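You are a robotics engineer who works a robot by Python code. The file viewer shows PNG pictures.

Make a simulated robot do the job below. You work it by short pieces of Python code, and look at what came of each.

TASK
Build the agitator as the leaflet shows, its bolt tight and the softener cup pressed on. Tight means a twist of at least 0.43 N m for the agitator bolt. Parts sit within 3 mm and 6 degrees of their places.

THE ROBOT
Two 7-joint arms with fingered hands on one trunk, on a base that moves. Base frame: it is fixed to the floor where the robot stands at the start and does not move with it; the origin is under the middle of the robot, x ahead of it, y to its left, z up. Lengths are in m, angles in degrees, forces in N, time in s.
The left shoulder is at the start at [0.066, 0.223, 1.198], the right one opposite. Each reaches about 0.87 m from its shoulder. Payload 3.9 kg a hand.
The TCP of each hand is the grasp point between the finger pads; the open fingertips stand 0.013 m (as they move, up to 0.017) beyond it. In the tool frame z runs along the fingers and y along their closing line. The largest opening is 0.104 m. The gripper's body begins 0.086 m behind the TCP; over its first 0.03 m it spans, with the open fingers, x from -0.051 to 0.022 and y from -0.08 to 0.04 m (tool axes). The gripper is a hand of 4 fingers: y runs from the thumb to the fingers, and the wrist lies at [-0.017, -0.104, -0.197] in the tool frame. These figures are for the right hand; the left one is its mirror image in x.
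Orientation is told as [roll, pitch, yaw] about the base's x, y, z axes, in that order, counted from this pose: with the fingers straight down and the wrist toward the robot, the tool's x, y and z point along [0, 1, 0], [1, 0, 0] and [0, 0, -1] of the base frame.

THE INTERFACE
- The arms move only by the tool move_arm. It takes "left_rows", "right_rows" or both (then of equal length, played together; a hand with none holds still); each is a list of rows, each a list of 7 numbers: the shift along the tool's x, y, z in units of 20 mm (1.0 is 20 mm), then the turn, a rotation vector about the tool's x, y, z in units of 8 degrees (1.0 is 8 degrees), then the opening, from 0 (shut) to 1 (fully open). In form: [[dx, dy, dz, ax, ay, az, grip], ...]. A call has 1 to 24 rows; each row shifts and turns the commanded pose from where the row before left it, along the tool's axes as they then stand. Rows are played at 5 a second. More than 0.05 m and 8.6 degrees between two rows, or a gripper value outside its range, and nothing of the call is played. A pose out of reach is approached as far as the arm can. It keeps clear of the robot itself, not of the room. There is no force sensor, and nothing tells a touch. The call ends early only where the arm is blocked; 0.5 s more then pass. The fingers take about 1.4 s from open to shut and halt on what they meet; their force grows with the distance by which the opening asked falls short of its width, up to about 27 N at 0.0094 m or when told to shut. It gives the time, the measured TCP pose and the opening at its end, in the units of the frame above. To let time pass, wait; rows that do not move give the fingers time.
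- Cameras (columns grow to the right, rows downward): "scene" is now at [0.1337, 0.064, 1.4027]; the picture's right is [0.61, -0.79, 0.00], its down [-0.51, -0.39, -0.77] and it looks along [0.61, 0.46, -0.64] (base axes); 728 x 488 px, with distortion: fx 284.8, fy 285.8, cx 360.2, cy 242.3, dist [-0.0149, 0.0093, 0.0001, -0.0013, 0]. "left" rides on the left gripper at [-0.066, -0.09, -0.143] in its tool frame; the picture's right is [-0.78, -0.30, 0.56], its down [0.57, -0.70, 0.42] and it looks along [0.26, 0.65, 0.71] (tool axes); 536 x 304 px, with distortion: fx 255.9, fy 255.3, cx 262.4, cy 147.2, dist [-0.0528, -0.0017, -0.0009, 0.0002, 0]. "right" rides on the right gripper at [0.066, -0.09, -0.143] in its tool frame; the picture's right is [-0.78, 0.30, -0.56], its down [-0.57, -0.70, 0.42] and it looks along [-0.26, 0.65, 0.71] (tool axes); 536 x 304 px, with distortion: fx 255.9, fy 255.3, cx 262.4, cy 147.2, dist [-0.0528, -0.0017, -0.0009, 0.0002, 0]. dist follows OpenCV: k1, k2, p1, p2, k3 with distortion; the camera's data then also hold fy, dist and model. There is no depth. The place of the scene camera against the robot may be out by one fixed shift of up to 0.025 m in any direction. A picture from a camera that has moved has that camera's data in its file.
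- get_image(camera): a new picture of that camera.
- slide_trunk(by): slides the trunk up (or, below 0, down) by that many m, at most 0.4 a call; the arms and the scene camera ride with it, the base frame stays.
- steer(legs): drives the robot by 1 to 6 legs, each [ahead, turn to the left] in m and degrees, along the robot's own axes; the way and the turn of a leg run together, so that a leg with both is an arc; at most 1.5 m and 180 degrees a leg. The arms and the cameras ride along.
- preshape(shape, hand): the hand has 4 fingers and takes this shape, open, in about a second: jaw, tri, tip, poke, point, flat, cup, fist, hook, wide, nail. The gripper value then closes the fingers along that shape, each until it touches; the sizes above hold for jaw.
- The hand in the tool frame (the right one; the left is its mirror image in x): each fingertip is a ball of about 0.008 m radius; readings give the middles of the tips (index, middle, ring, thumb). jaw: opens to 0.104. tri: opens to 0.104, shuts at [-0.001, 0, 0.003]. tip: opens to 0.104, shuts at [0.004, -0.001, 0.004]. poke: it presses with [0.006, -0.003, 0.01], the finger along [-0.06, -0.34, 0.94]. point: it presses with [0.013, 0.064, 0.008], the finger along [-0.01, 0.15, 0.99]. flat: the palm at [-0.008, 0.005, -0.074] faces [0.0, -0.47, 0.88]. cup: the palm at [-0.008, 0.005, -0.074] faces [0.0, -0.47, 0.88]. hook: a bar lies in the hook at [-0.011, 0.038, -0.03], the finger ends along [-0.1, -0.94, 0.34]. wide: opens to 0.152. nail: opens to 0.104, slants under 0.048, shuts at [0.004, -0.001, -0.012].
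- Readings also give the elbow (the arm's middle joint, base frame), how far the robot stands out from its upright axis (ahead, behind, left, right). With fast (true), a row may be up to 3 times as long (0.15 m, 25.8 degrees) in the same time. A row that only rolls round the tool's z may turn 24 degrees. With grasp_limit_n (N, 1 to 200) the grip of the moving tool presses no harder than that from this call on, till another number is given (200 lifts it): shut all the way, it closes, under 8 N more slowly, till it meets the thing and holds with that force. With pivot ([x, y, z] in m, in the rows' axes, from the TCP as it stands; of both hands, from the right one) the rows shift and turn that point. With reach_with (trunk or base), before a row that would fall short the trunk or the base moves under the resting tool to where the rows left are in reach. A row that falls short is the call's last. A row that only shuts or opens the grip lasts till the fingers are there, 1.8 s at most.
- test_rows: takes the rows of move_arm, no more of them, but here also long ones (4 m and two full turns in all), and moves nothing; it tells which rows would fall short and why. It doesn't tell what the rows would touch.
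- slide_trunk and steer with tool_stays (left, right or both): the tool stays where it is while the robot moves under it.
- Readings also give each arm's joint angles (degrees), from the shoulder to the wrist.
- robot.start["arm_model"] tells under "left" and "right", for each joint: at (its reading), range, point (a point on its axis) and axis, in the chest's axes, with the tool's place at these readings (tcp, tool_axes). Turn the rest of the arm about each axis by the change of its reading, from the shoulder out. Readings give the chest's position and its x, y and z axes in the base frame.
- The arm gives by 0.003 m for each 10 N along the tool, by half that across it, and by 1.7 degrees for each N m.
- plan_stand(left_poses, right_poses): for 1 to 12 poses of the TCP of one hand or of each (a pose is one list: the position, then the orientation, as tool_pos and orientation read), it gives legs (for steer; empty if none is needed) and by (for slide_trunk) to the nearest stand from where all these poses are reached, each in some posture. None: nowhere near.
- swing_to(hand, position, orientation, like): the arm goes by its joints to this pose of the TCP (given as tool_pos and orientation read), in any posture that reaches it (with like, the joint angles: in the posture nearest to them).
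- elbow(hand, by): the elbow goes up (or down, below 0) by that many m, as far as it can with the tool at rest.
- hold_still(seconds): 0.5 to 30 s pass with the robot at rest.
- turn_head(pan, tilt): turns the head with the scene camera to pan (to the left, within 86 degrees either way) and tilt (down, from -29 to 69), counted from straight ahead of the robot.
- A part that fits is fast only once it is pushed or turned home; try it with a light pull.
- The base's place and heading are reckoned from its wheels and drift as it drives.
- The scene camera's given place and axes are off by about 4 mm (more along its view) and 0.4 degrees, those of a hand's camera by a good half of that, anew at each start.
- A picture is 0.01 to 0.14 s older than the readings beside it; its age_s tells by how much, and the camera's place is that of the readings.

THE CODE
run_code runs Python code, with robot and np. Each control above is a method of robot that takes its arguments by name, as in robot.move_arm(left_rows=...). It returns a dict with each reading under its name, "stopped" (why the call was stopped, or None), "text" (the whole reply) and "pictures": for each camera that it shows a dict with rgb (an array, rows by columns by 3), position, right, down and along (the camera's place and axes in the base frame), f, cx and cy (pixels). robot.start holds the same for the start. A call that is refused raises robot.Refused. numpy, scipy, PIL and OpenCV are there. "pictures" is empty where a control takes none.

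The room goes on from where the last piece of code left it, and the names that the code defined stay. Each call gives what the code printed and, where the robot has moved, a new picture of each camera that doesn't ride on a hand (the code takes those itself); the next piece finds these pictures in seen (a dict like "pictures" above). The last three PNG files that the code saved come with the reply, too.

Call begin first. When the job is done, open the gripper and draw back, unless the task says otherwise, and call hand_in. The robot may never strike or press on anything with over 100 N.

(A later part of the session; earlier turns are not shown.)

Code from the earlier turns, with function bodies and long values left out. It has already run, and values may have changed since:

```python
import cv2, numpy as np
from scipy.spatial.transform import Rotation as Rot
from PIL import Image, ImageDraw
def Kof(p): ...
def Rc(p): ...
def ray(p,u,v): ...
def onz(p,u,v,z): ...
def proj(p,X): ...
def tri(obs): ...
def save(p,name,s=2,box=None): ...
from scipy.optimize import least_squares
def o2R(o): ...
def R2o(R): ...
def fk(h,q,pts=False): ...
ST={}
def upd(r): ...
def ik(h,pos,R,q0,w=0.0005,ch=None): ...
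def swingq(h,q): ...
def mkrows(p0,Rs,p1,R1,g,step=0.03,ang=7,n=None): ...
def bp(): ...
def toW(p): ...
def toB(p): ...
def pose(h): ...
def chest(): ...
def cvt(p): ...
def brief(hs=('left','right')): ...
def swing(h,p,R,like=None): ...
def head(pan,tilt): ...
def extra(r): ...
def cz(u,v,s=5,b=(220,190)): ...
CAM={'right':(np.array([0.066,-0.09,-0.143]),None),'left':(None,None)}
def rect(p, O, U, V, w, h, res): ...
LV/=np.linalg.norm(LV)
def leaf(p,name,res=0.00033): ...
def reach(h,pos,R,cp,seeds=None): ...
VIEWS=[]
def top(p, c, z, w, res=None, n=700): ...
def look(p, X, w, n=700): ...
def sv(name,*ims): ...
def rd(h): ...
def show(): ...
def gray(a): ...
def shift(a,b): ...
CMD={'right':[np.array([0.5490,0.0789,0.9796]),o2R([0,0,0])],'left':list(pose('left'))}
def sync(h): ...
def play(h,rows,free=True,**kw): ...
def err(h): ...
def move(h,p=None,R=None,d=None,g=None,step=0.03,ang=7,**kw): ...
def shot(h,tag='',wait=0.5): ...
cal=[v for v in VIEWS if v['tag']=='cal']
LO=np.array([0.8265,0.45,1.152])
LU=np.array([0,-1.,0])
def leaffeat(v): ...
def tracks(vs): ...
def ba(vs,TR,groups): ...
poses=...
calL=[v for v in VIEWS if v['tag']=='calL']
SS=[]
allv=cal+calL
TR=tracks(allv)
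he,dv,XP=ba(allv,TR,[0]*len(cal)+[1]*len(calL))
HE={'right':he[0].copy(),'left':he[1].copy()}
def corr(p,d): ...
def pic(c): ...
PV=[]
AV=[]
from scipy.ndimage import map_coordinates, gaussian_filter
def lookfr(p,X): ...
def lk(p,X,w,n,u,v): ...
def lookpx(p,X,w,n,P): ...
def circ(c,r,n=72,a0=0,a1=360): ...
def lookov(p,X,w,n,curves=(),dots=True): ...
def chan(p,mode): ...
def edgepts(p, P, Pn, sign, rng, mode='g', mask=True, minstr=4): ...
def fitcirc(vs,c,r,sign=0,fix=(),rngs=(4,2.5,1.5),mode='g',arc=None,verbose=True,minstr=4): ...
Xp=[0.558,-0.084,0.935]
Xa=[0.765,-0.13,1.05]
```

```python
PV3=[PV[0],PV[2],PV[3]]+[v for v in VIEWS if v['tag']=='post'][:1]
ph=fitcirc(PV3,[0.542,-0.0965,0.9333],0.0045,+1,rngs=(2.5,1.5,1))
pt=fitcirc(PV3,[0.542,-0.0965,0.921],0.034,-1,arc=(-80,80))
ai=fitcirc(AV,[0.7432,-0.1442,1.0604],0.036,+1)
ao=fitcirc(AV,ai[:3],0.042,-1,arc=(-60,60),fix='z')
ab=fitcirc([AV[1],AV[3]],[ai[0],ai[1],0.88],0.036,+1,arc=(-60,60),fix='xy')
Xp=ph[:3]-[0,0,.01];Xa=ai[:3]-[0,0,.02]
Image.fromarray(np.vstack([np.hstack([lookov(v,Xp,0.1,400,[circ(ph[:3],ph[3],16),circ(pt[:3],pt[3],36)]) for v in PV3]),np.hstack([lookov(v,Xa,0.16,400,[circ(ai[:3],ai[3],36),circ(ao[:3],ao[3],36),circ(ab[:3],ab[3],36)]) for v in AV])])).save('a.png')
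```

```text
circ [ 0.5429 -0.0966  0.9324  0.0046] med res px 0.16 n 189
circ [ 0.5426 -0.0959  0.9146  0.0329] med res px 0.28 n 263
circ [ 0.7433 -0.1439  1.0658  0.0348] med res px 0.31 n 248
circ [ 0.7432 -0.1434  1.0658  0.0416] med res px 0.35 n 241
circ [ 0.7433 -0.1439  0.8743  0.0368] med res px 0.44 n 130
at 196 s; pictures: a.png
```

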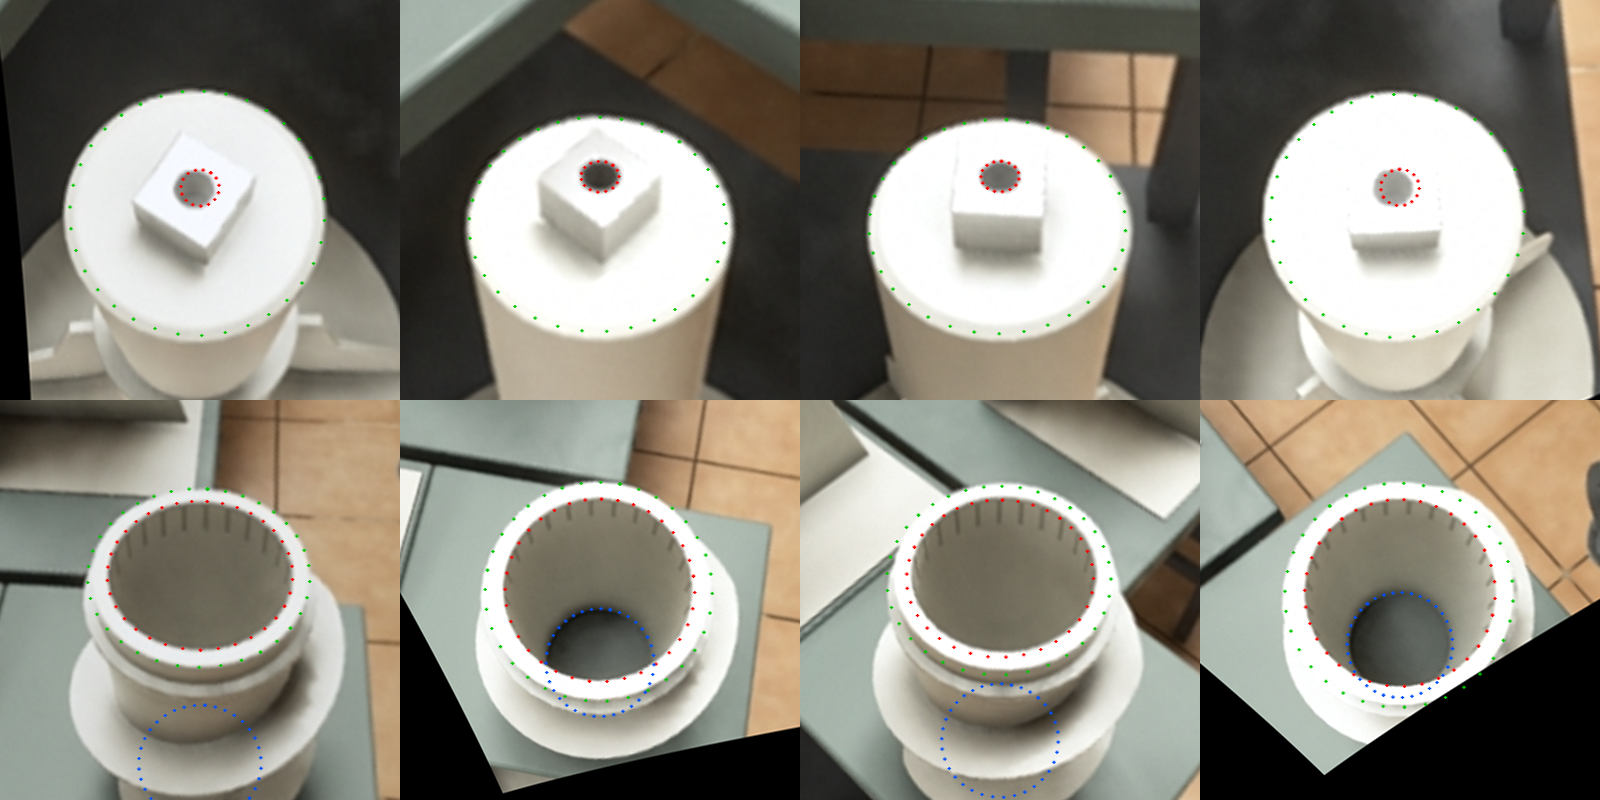

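```python
POST=np.array([0.5428,-0.0963]);AUG=np.array([0.7433,-0.1438])
def side(p,c,z0,z1,w,res):
    d=np.r_[np.array(c[:2])-p['position'][:2],0];d/=np.linalg.norm(d);U=np.cross(d,[0,0,1.])
    im=rect(p,np.r_[c[:2],z1]-U*w/2,U,[0,0,-1],w+res/2,z1-z0+res/2,res).copy()
    for z in np.arange(np.ceil(z0*100)/100,z1,0.01):
        v=int((z1-z)/res);cv2.line(im,(0,v),(12,v),(255,0,0),1);cv2.putText(im,'%.2f'%z,(14,v+4),0,0.4,(255,0,0),1)
    for x in np.arange(-0.07,0.071,0.01):
        u=int((x+w/2)/res);cv2.line(im,(u,0),(u,16 if abs(x)<1e-6 else 8),(255,0,0),1)
    return im
sv('a.png',side(PV[3],AUG,0.86,1.09,0.18,0.0003),side(VIEWS[1],AUG,0.86,1.09,0.18,0.0003))
col=fitcirc([PV[0],PV[1],PV3[3]],[POST[0],POST[1],0.755],0.043,0,fix='xy',rngs=(6,4,2))
sv('b.png',*[lookov(v,[POST[0],POST[1],0.76],0.16,500,[circ(col[:3],col[3],36)]) for v in [PV[0],PV[2],PV[3]]])
```

```text
circ [ 0.5428 -0.0963  0.7454  0.0443] med res px 0.82 n 100
at 196 s; pictures: a.png, b.png
```

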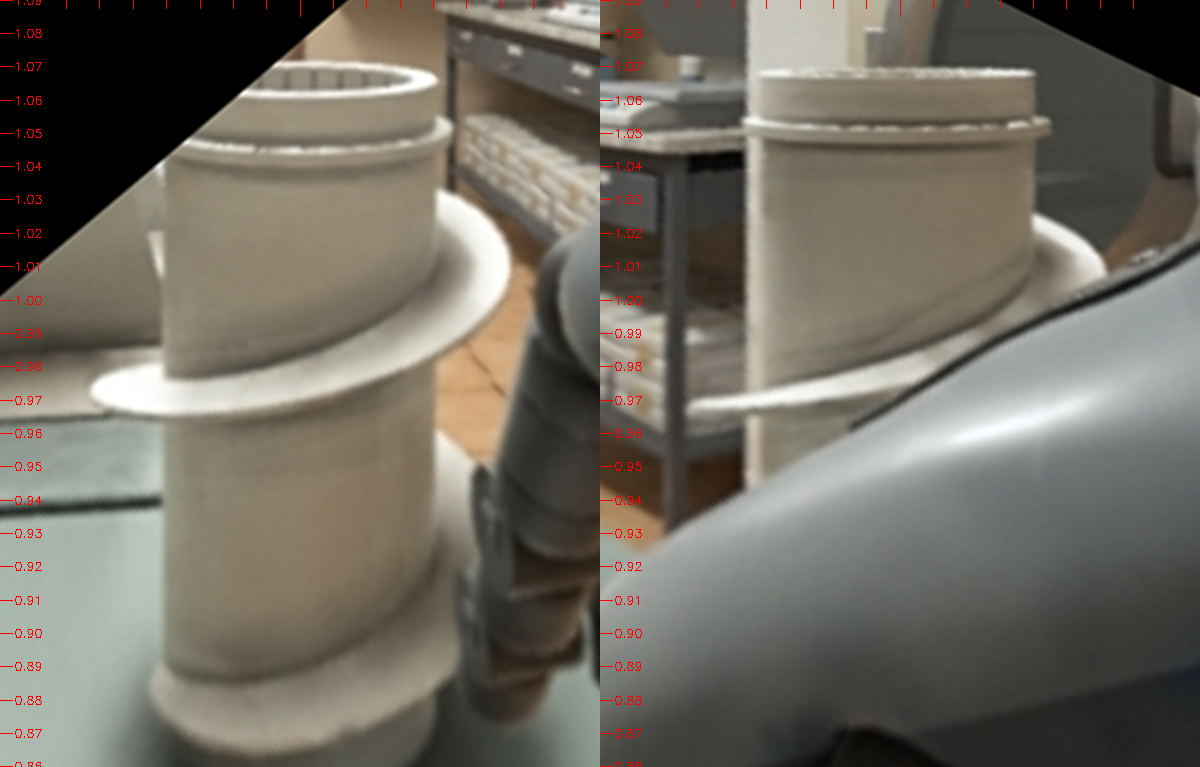

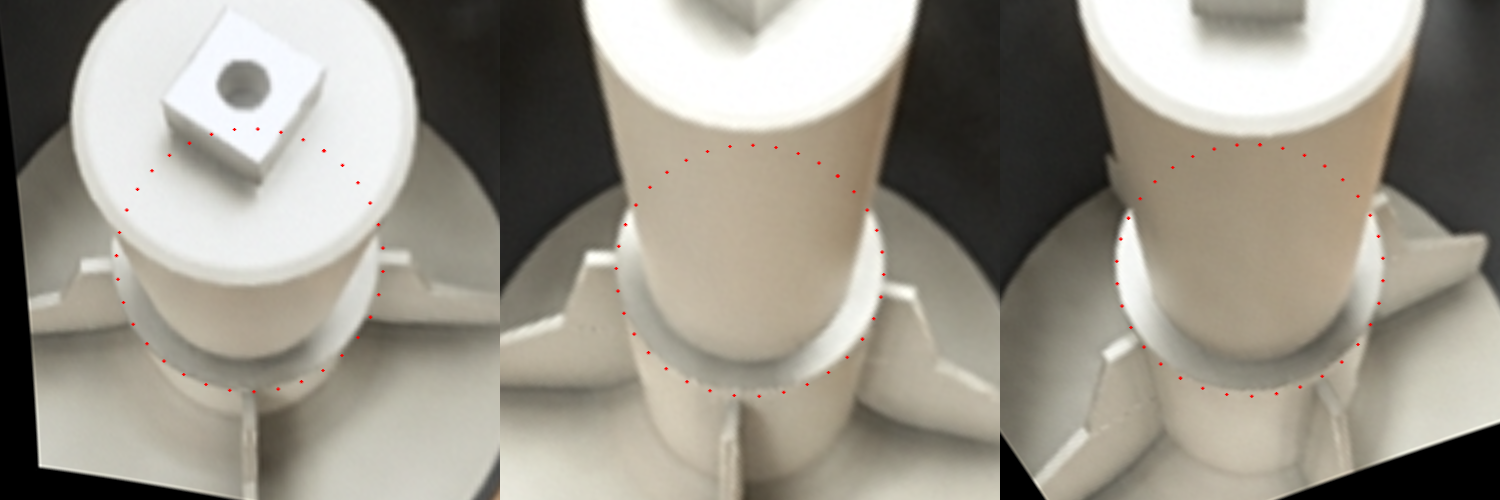

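```python
def lf(p,y0,v0,w,h,res): return rect(p,LO+LU*y0+LV*v0+np.array([-0.024,0,0]),LU,LV,w,h,res)
print(XP.mean(0),(XP-LO)@np.cross(LU,LV)[:,None][:,0].mean() if 0 else '')
nL=np.cross(LU,LV);print(np.median((XP-LO)@nL),nL)
A=np.c_[XP[:,1],XP[:,2],np.ones(len(XP))];print(np.linalg.lstsq(A,XP[:,0],rcond=None)[0])
sv('a.png',lf(cal[7],0.31,0.22,0.14,0.11,0.0002),lf(cal[6],0.17,0.22,0.14,0.11,0.0002))
sv('b.png',top(AV[1],AUG,1.03,0.18,n=500),top(AV[3],AUG,1.03,0.18,n=500),top(PV[0],POST,0.9324,0.05,n=500))
save(cal[1],'c.png',3)
```

```text
[0.7257 0.2061 1.0041] 
-0.022140144443546703 [ 0.8871  0.     -0.4615]
[-0.0113  0.5762  0.1494]
at 196 s; pictures: a.png, b.png, c.png
```

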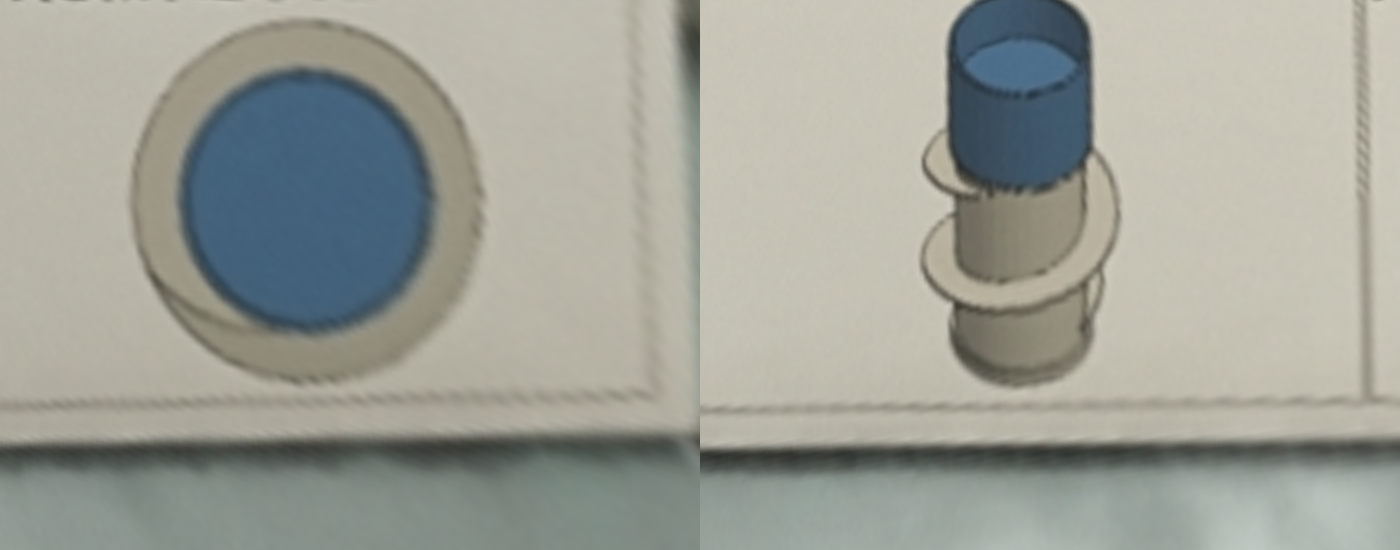

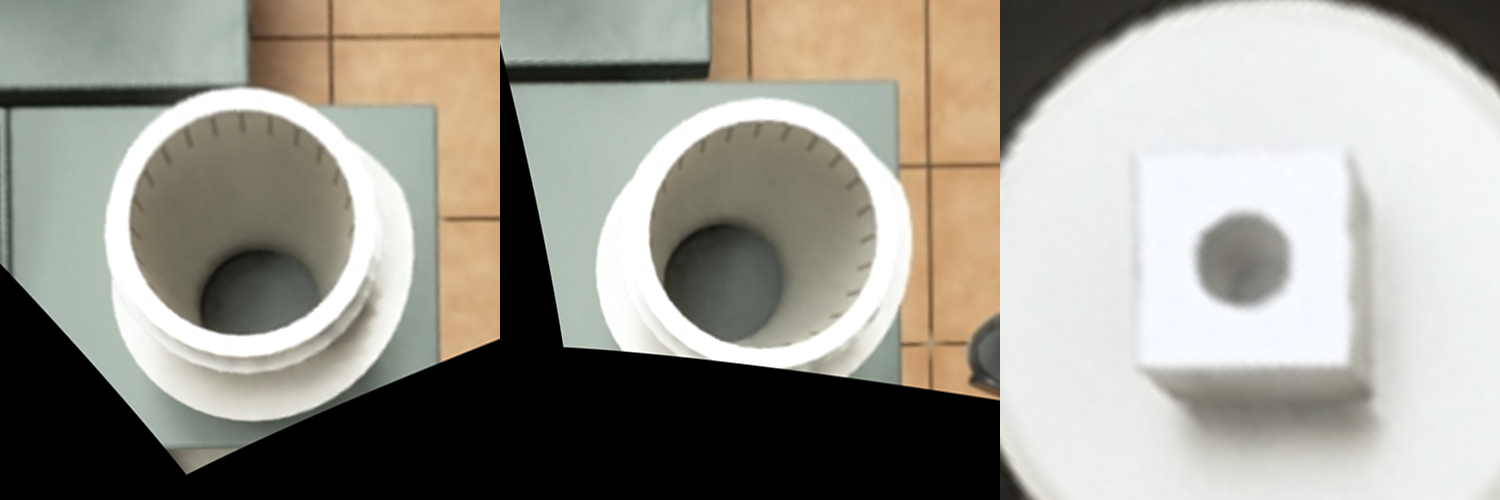

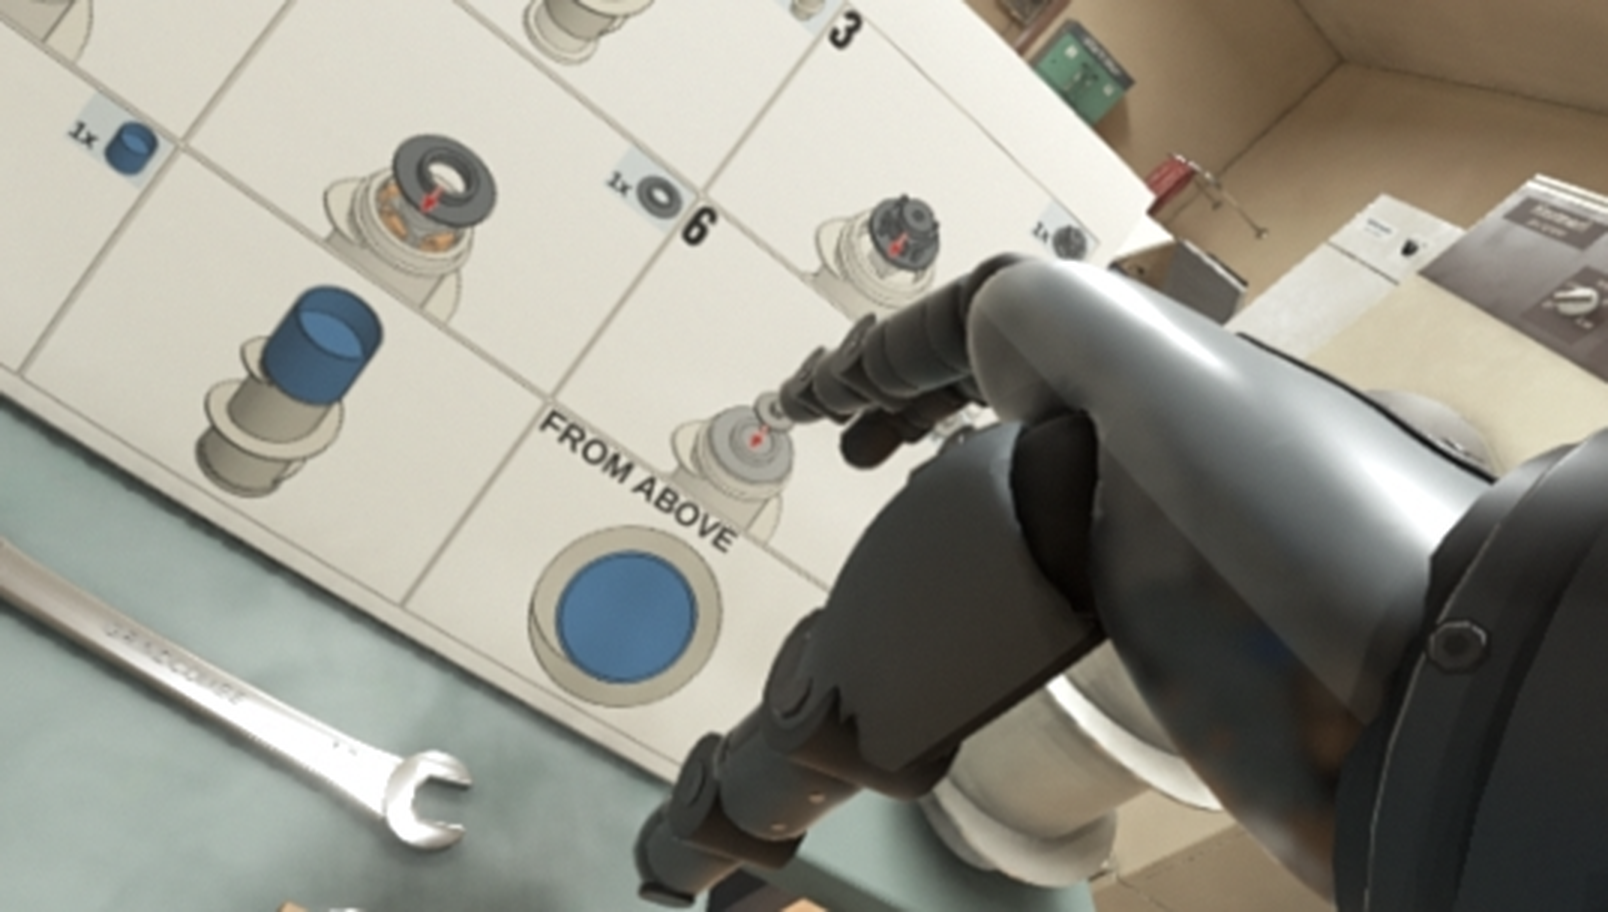

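```python
move('right',[0.745,-0.19,1.14],[0,0,0])
r=upd(robot.preshape(shape='tri',hand='right'));extra(r);print(ST['right_fingertips'],ST['right_finger_gap'])
move('right',[AUG[0],AUG[1],1.11],[0,0,0]);print(err('right'))
move('right',[AUG[0],AUG[1],1.075],step=0.01);p=shot('right','g');print(err('right'));brief(['right'])
save(p,'a.png',2)
S=head(-18,42);save(S,'b.png',5,(310,180,470,340))
```

```text
[[0.0118, 0.0581, 0.0044], [-0.0114, 0.0603, 0.0037], [-0.0303, -0.0072, -0.0509], [0.0008, -0.0605, 0.0008]] 0.1037
(array([-0.3, -0.2,  1.7]), array([-0. , -0.3, -0.1]))
(array([-0.1,  0.6,  0.3]), array([-0. , -0.3, -0.1]))
t 201.5 stop None base [0.0823 0.0626] 7.5 chestz 1.3654
  right [ 0.7432 -0.1432  1.0753] [ 0.  -0.3 -0.1] gap 0.1038 tri q [20.9, 24.3, -7.9, 101.2, 13.6, -82.4, 24.3] elb [ 0.33 -0.24  1.13]
at 202 s; pictures: scene, a.png, b.png
```

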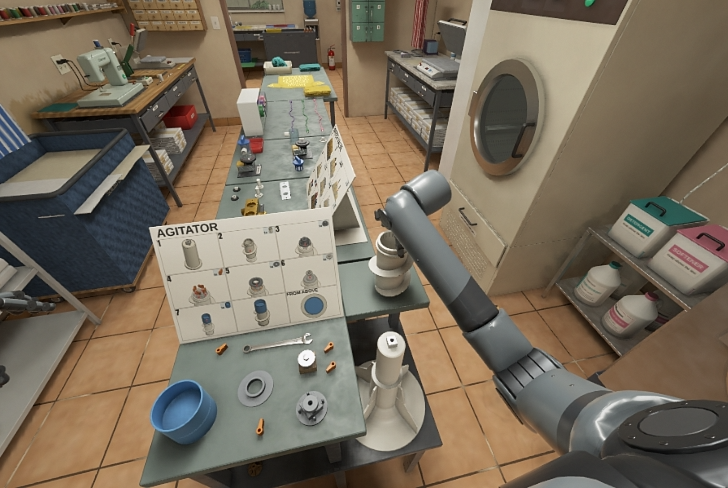

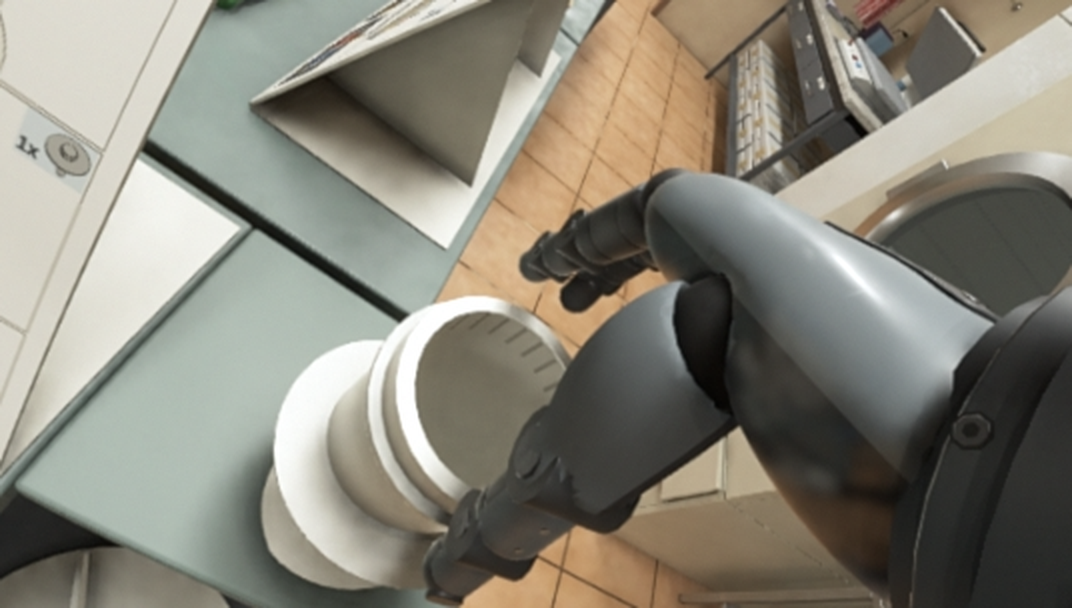

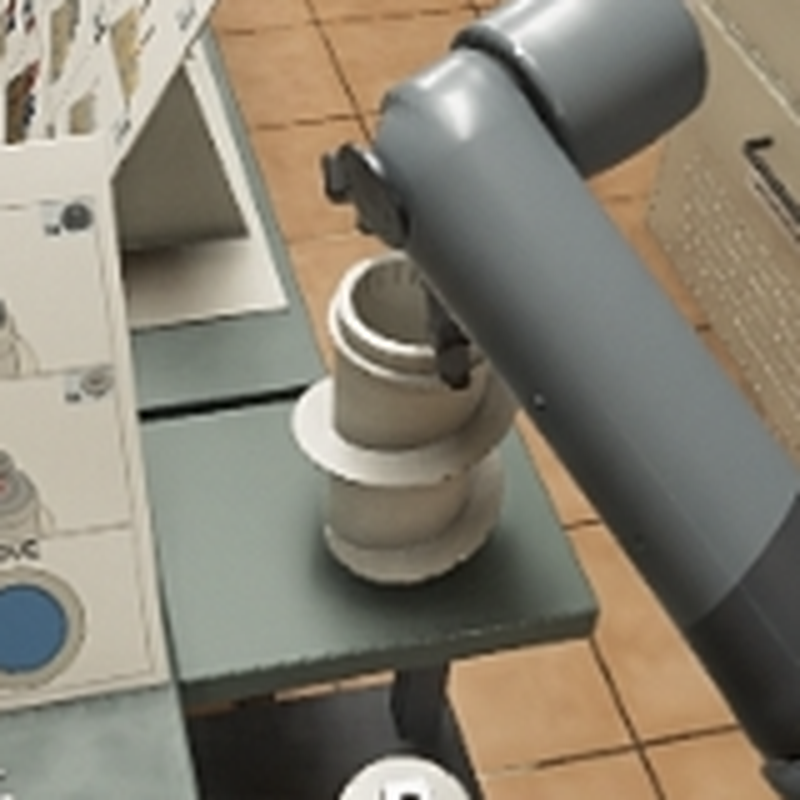

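```python
def grip(h,g,**kw):
    r=play(h,[[0,0,0,0,0,0,float(g)]],**kw);return r
def tips(h): return np.array(ST[h+'_fingertips'])
move('right',[AUG[0]-0.0005,AUG[1],1.0615],step=0.007)
grip('right',0.86);print(ST['right_finger_gap'],tips('right'))
grip('right',0.0,grasp_limit_n=20);upd(robot.hold_still(seconds=0.5));print(ST['right_finger_gap'],tips('right'),err('right'))
p0=shot('right','g')
move('right',d=[0,0,0.025],step=0.008);p1=shot('right','g');print(ST['right_finger_gap'],tips('right'),err('right'))
sv('a.png',p0['rgb'],p1['rgb'])
```

```text
0.0902 [[ 0.0119  0.0527  0.0055]
 [-0.0116  0.0532  0.0044]
 [-0.0302 -0.0071 -0.0536]
 [-0.0003 -0.052   0.0033]]
0.0786 [[ 0.0113  0.0483  0.0035]
 [-0.0111  0.0465  0.0034]
 [-0.0296 -0.0074 -0.0579]
 [-0.0003 -0.0464  0.0031]] (array([1.5, 0.8, 1. ]), array([-0.1, -0.4,  0.1]))
0.0746 [[ 0.0107  0.0459  0.0044]
 [-0.0112  0.0461  0.0041]
 [-0.0298 -0.0051 -0.064 ]
 [ 0.0002 -0.044   0.0024]] (array([ 0.5, -0.1, -1.8]), array([-0.1, -0.3, -0. ]))
at 208 s; pictures: scene, a.png
```

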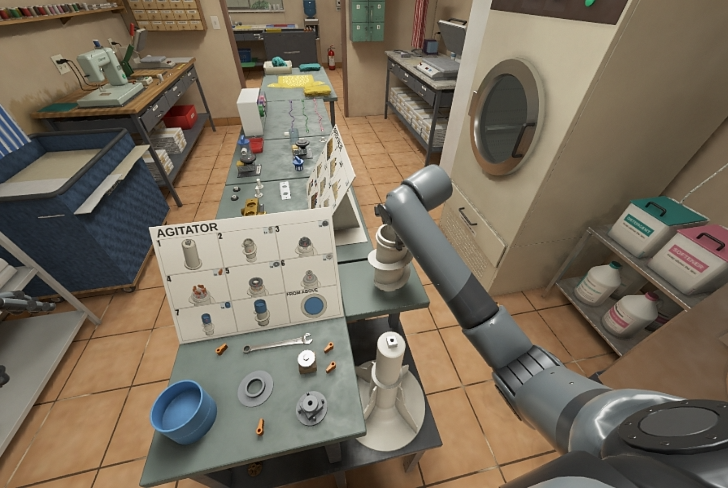

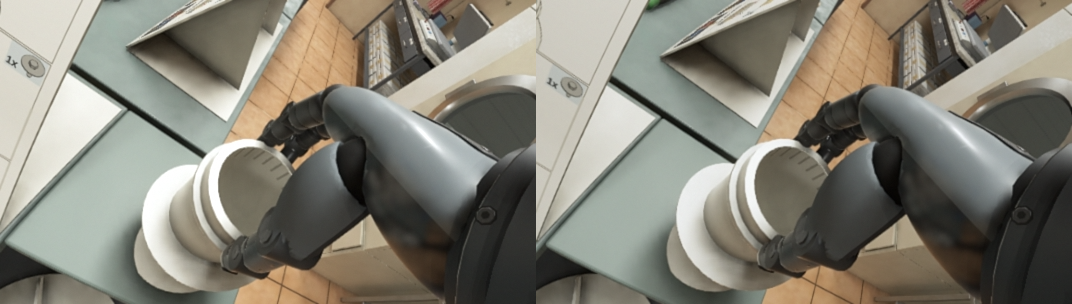

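```python
p2=shot('right','g',wait=1.0);print(ST['right_finger_gap'],tips('right'))
def crop(p,box,s): 
    im=Image.fromarray(p['rgb']).crop(box);return np.array(im.resize((int(im.width*s),int(im.height*s)),Image.BICUBIC))
sv('a.png',*[crop(p,(120,100,330,300),2.6) for p in(p0,p1,p2)])
for p in (p0,p1,p2):
    c=fitcirc([p],p['cmd'][0]+[0,0,0.004],0.0348,+1,fix='r',arc=(-20,150));print(c[:3]-p['tool'][0])
```

```text
0.0746 [[ 0.0107  0.0459  0.0044]
 [-0.0112  0.0461  0.0041]
 [-0.0298 -0.0051 -0.064 ]
 [ 0.0002 -0.044   0.0024]]
circ [ 0.7517 -0.1462  1.0608  0.0348] med res px 0.2 n 64
[ 0.007  -0.0021 -0.0022]
circ [ 0.7532 -0.1464  1.0807  0.0348] med res px 0.21 n 65
[ 0.0099 -0.0025 -0.004 ]
circ [ 0.7532 -0.1464  1.0806  0.0348] med res px 0.22 n 65
[ 0.01   -0.0025 -0.004 ]
at 209 s; pictures: scene, a.png
```

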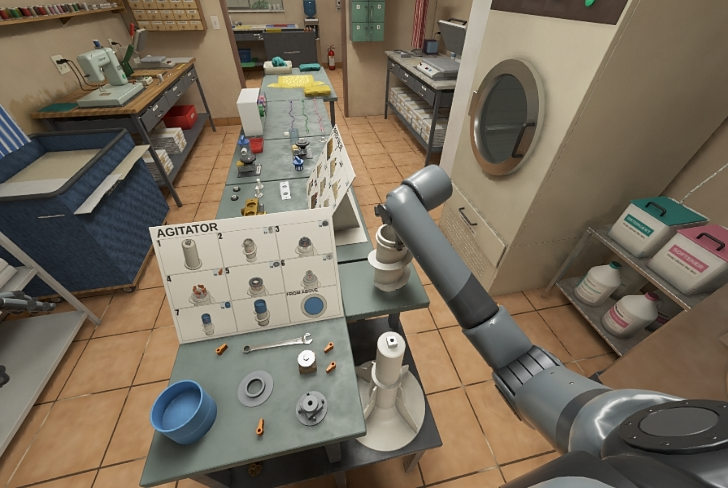

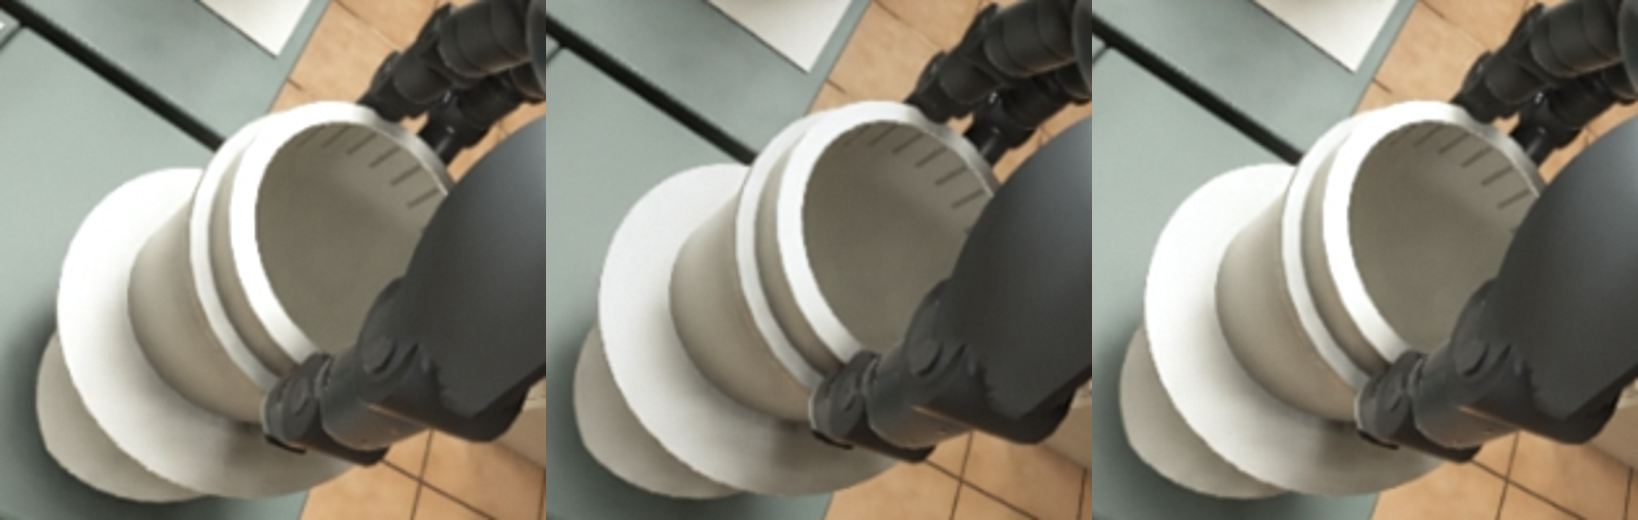

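```python
def campred(h,P,o):
    R=o2R(o) if np.ndim(o)==1 else o;C=np.array(P)+R@CAM[h][0];M=R@CAM[h][1]
    return dict(position=C,right=M[:,0],down=M[:,1],along=M[:,2],f=255.9,fy=255.3,cx=262.4,cy=147.2,dist=np.array([-0.0528,-0.0017,-0.0009,0.0002,0]))
move('right',[AUG[0],AUG[1],1.155],step=0.012)
move('right',[POST[0],POST[1],1.155],step=0.015);print(ST['right_finger_gap'],tips('right'),err('right'));brief(['right'])
for P,o in [([0.60,0.03,0.98],[0,-30,-50]),([0.60,0.03,0.98],[0,-20,-60]),([0.62,0.04,0.99],[0,-30,-70]),([0.58,0.06,0.99],[0,-25,-45])]:
    c=campred('left',P,o);print(c['position'],proj(c,[[*POST,0.93],[*POST,1.1]]).round(0).tolist(),reach('left',P,o2R(o),chest()[0]))
```

```text
0.0743 [[ 0.0107  0.0459  0.0044]
 [-0.0112  0.0461  0.0041]
 [-0.0298 -0.0051 -0.064 ]
 [ 0.0002 -0.044   0.0024]] (array([ 1.7, -0.1,  1.7]), array([-0.1, -0.3, -0. ]))
t 213.8 stop None base [0.0823 0.0626] 7.5 chestz 1.3643
  right [ 0.5445 -0.0964  1.1567] [-0.1 -0.3 -0. ] gap 0.0743 tri q [3.7, 11.3, -14.1, 143.8, -3.8, -110.2, 23.4] elb [ 0.23 -0.19  1.08]
[0.456  0.1011 1.0583] [[419.0, 118.0], [300.0, -75.0]] [ 24.2054  42.8221 -64.8472 102.0427 -13.4219 -13.1213  57.9624]
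[0.4785 0.1113 1.0827] [[384.0, 105.0], [274.0, -78.0]] [ 49.2842  50.4043 -86.1647 103.1398   7.3693 -11.1843  55.9496]
[0.509  0.156  1.0683] [[396.0, 117.0], [296.0, -38.0]] [ 16.5966  26.4491 -32.1086 101.3029  74.033  -44.3771 -46.281 ]
[0.4356 0.113  1.0808] [[415.0, 103.0], [314.0, -75.0]] [ 23.7615  49.6016 -66.1815 112.0005  -9.8018 -23.5764  58.9288]
at 214 s; pictures: scene
```

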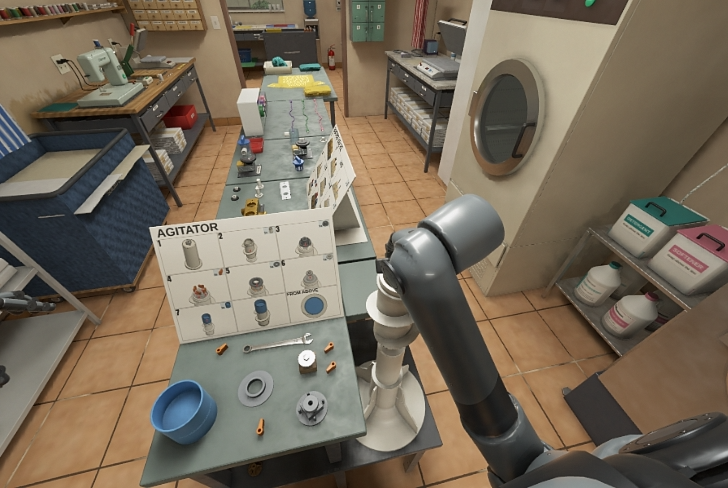

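```python
P,o=[0.60,0.09,1.03],[0,-42,-65]
c=campred('left',P,o);print(c['position'],proj(c,[[*POST,0.90],[*POST,1.15]]).round(0).tolist(),reach('left',P,o2R(o),chest()[0]))
move('left',[0.56,0.35,1.10],[0,-25,-30]);move('left',P,o);brief(['left']);print(err('left'))
pl=shot('left','aug');pr=shot('right','aug',0);S=pic('scene')
save(pl,'a.png',2)
sv('b.png',side(pl,POST,0.86,1.17,0.17,0.0004),side(S,POST,0.86,1.17,0.17,0.0004),side(pr,POST,0.86,1.17,0.17,0.0004))
```

```text
[0.4738 0.2077 1.0761] [[438.0, 170.0], [312.0, -10.0]] [ 22.3179  53.8605 -58.1882  99.6274 -10.0827  19.0471  55.173 ]
t 218.5 stop None base [0.0823 0.0626] 7.5 chestz 1.3637
  left [0.5973 0.0882 1.0302] [ -0.2 -42.  -64.9] gap 0.1038 jaw q [29.8, 44.9, -62.5, 91.7, -20.3, 22.3, 64.6] elb [0.25 0.49 1.18]
(array([-2.7, -1.8,  0.2]), array([-0.06,  0.13, -0.03]))
at 219 s; pictures: scene, a.png, b.png
```

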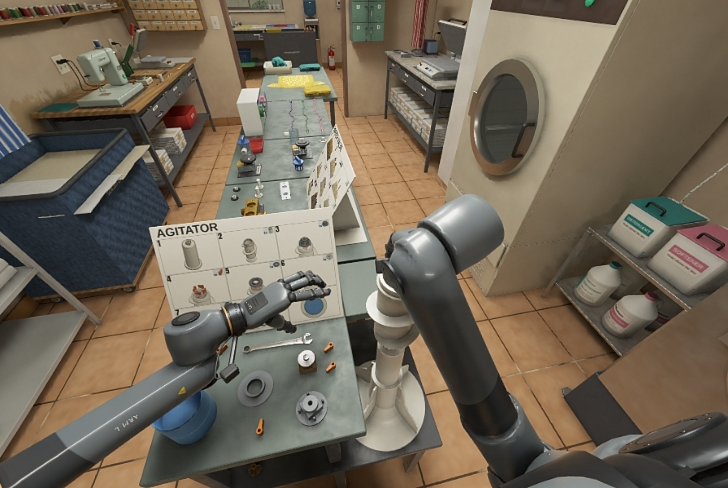

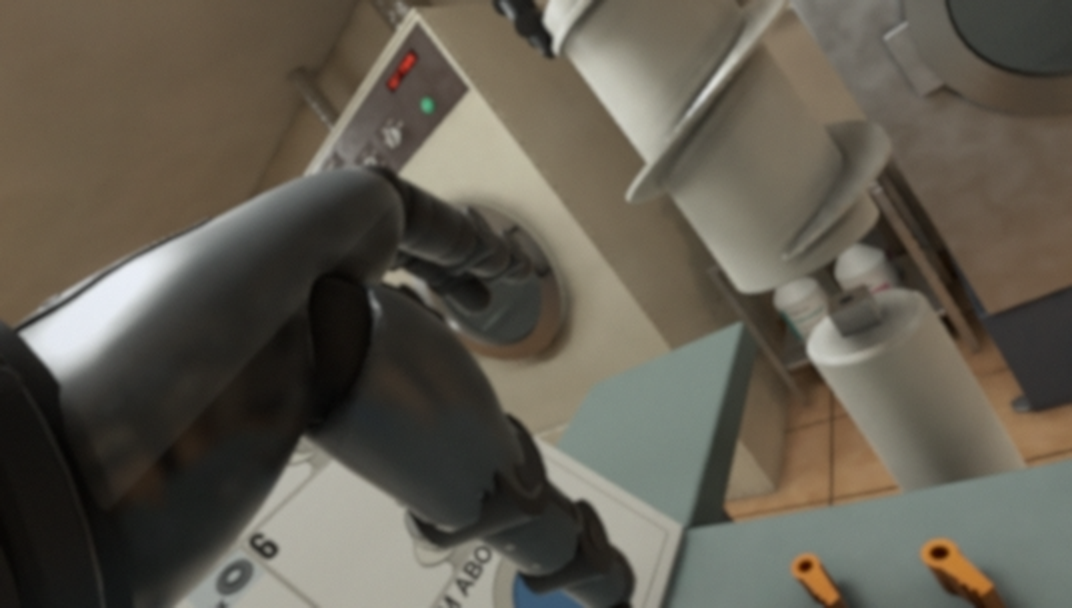

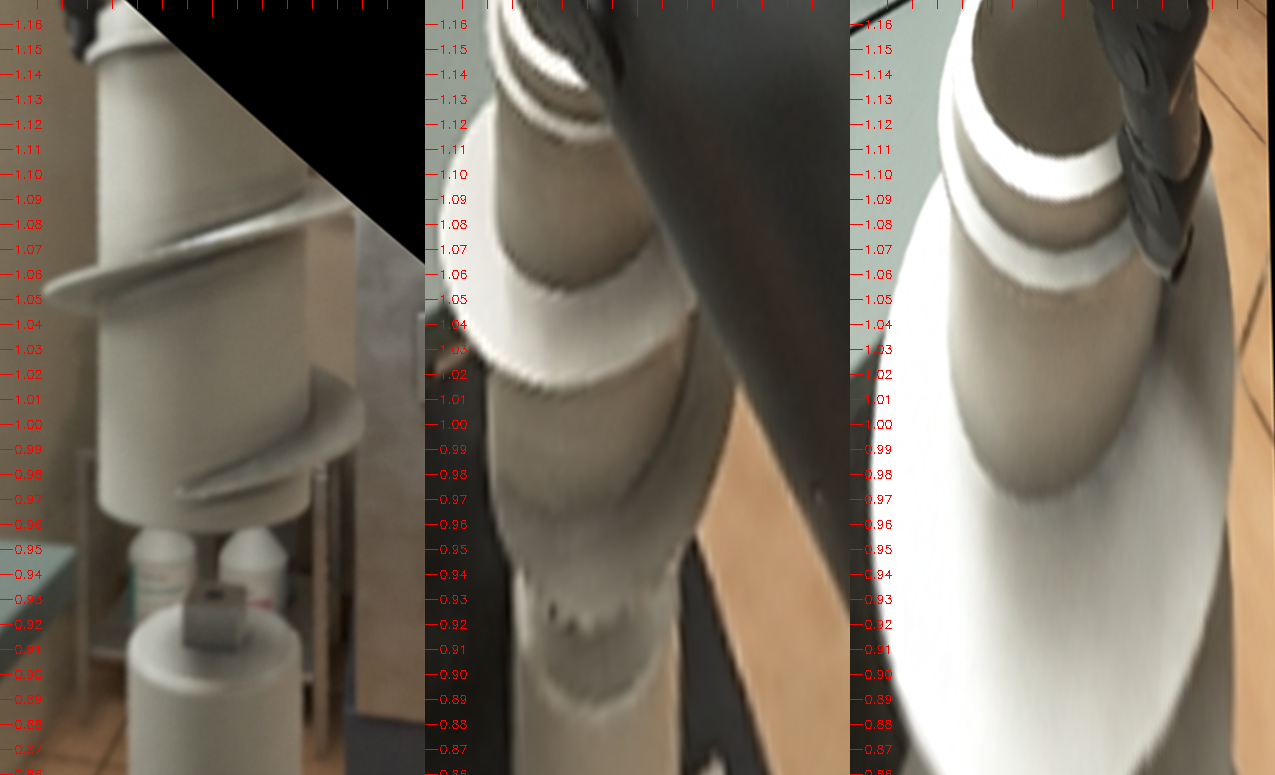

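```python
move('right',d=[-0.0047,0.0012,0]);move('right',d=[0,0,-0.044],step=0.01);print(err('right'))
pl=shot('left','aug');pr=shot('right','aug',0);S=pic('scene')
sv('b.png',side(pl,POST,0.86,1.05,0.13,0.00025),side(S,POST,0.82,1.01,0.13,0.00025),side(pr,POST,0.93,1.12,0.13,0.00025))
```

```text
(array([ 0.2, -0.6, -0.8]), array([-0.1, -0.3, -0. ]))
at 222 s; pictures: scene, b.png
```

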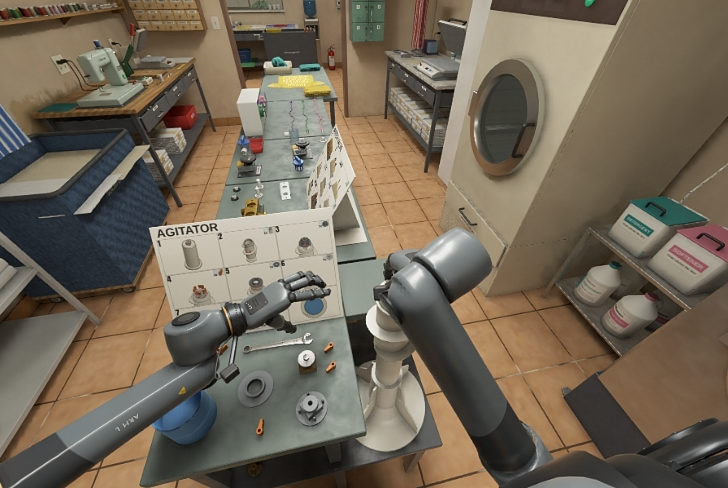

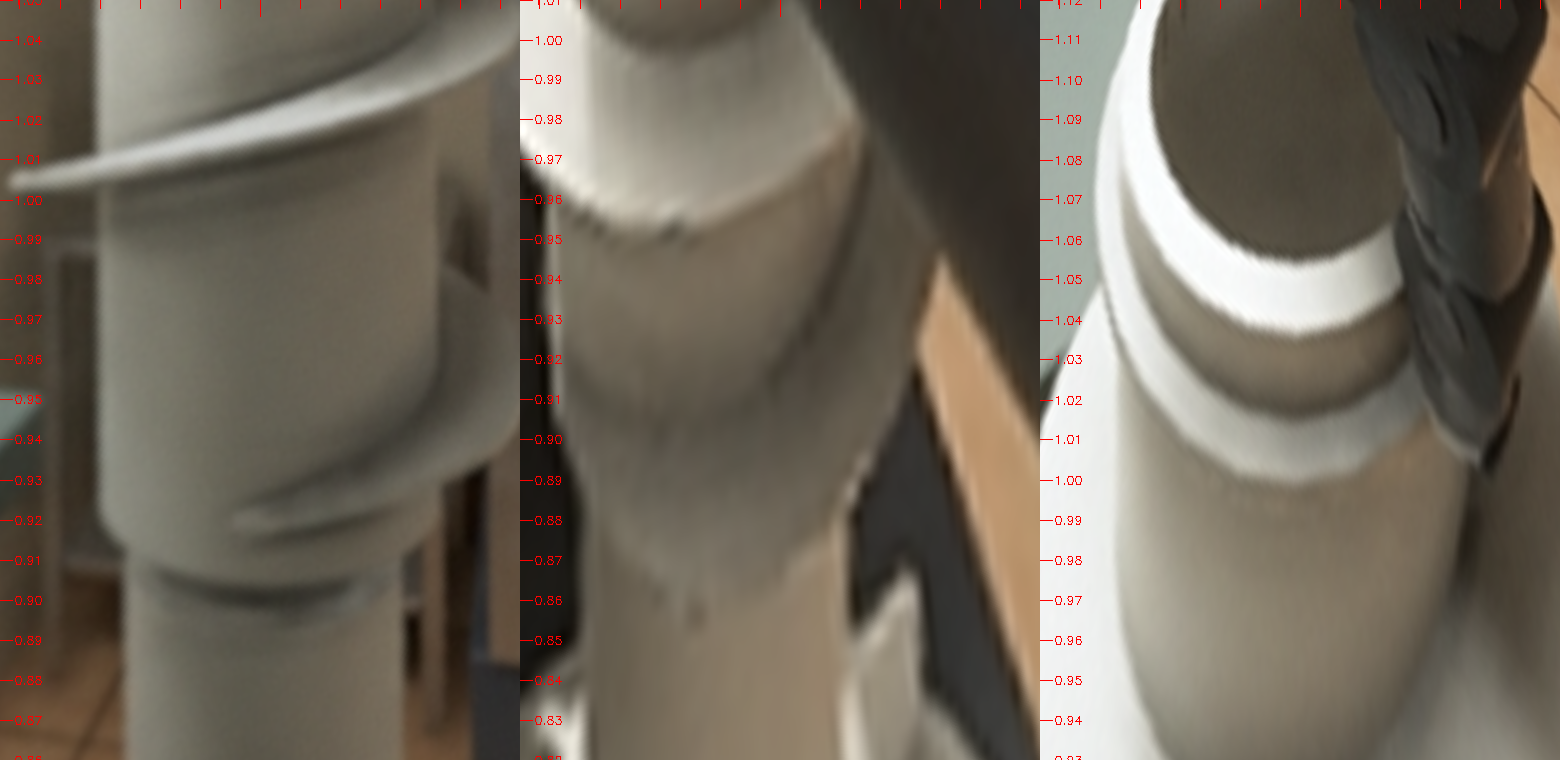

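```python
move('right',d=[0.0012,0.0008,0])
for k in range(3):
    move('right',d=[0,0,-0.006],step=0.003);print(err('right'),ST['right_finger_gap'])
pl=shot('left','aug');pr2=shot('right','aug',0)
sv('b.png',side(pl,POST,0.86,1.05,0.13,0.00035),crop(pr,(120,100,330,300),2.71),crop(pr2,(120,100,330,300),2.71))
```

```text
(array([ 1.1, -0.9, -0.3]), array([-0.1, -0.3, -0. ])) 0.0748
(array([ 0.3, -1. , -1.7]), array([-0.1, -0.3, -0. ])) 0.0752
(array([-1. , -0.3, -0.6]), array([-0.3, -0.3, -0.1])) 0.0752
Traceback (most recent call last):
  File "code40", line 6, in <module>
    sv('b.png',side(pl,POST,0.86,1.05,0.13,0.00035),crop(pr,(120,100,330,300),2.71),crop(pr2,(120,100,330,300),2.71))
    ~~^^^^^^^^^^^^^^^^^^^^^^^^^^^^^^^^^^^^^^^^^^^^^^^^^^^^^^^^^^^^^^^^^^^^^^^^^^^^^^^^^^^^^^^^^^^^^^^^^^^^^^^^^^^^^^^
  File "code23", line 14, in sv
    def sv(name,*ims): Image.fromarray(np.hstack(ims)).save(name)
                                       ~~~~~~~~~^^^^^
ValueError: all the input array dimensions except for the concatenation axis must match exactly, but along dimension 0, the array at index 0 has size 543 and the array at index 1 has size 542
at 226 s; pictures: scene
```

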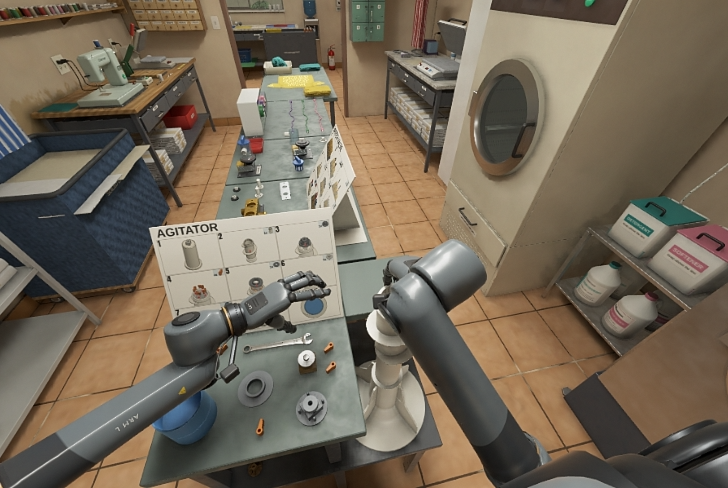

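```python
def hs(ims):
    H=max(i.shape[0] for i in ims);return np.hstack([np.pad(i,((0,H-i.shape[0]),(0,0),(0,0))) for i in ims])
def sv(name,*ims): Image.fromarray(hs(ims)).save(name)
def sv2(name,*rows):
    rs=[hs(r) for r in rows];W=max(r.shape[1] for r in rs);Image.fromarray(np.vstack([np.pad(r,((0,0),(0,W-r.shape[1]),(0,0))) for r in rs])).save(name)
sv('b.png',side(pl,POST,0.86,1.05,0.13,0.00035),crop(pr,(120,100,330,300),2.71),crop(pr2,(120,100,330,300),2.71))
```

```text
at 226 s; pictures: b.png
```

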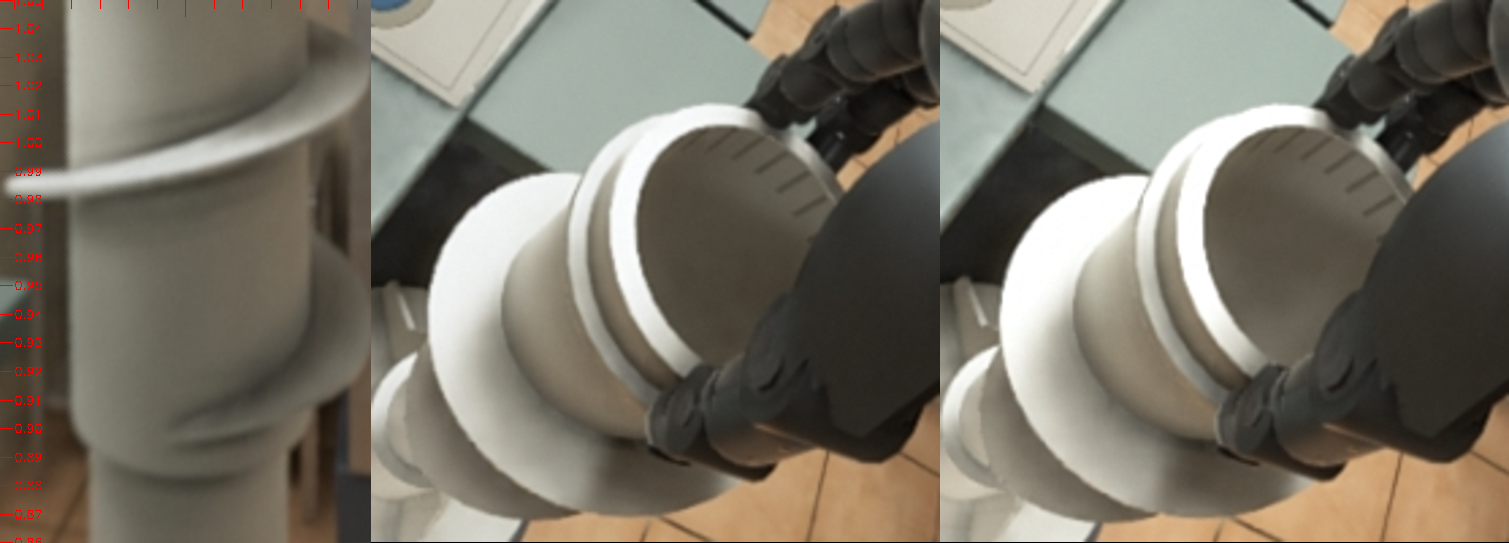

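```python
for z in (1.06,1.02,0.98,0.955,0.948):
    r=move('right',[*CMD['right'][0][:2],z],step=0.008);e=err('right');print(z,e,ST['right_finger_gap'])
    if e[0][2]>3 or r.get('bad'): break
pl=shot('left','aug');pr2=shot('right','aug',0);S=pic('scene')
sv('b.png',side(pl,POST,0.86,0.99,0.13,0.00025),side(S,POST,0.68,0.90,0.15,0.0004),crop(pr2,(120,100,330,300),2.71))
```

```text
1.06 (array([ 0.8, -1.1,  0.7]), array([-0.3, -0.3, -0.1])) 0.0741
1.02 (array([-0.2, -1.5, -1.3]), array([-0.1, -0.3, -0. ])) 0.0743
0.98 (array([ 0.6, -0.3, -1.6]), array([-0. , -0.3, -0.1])) 0.0742
0.955 (array([ 0.6, -1.6,  0.1]), array([-0.2, -0.3, -0. ])) 0.0741
0.948 (array([ 0.7, -2.2, -0.8]), array([-0.1, -0.4, -0. ])) 0.0742
at 234 s; pictures: scene, b.png
```

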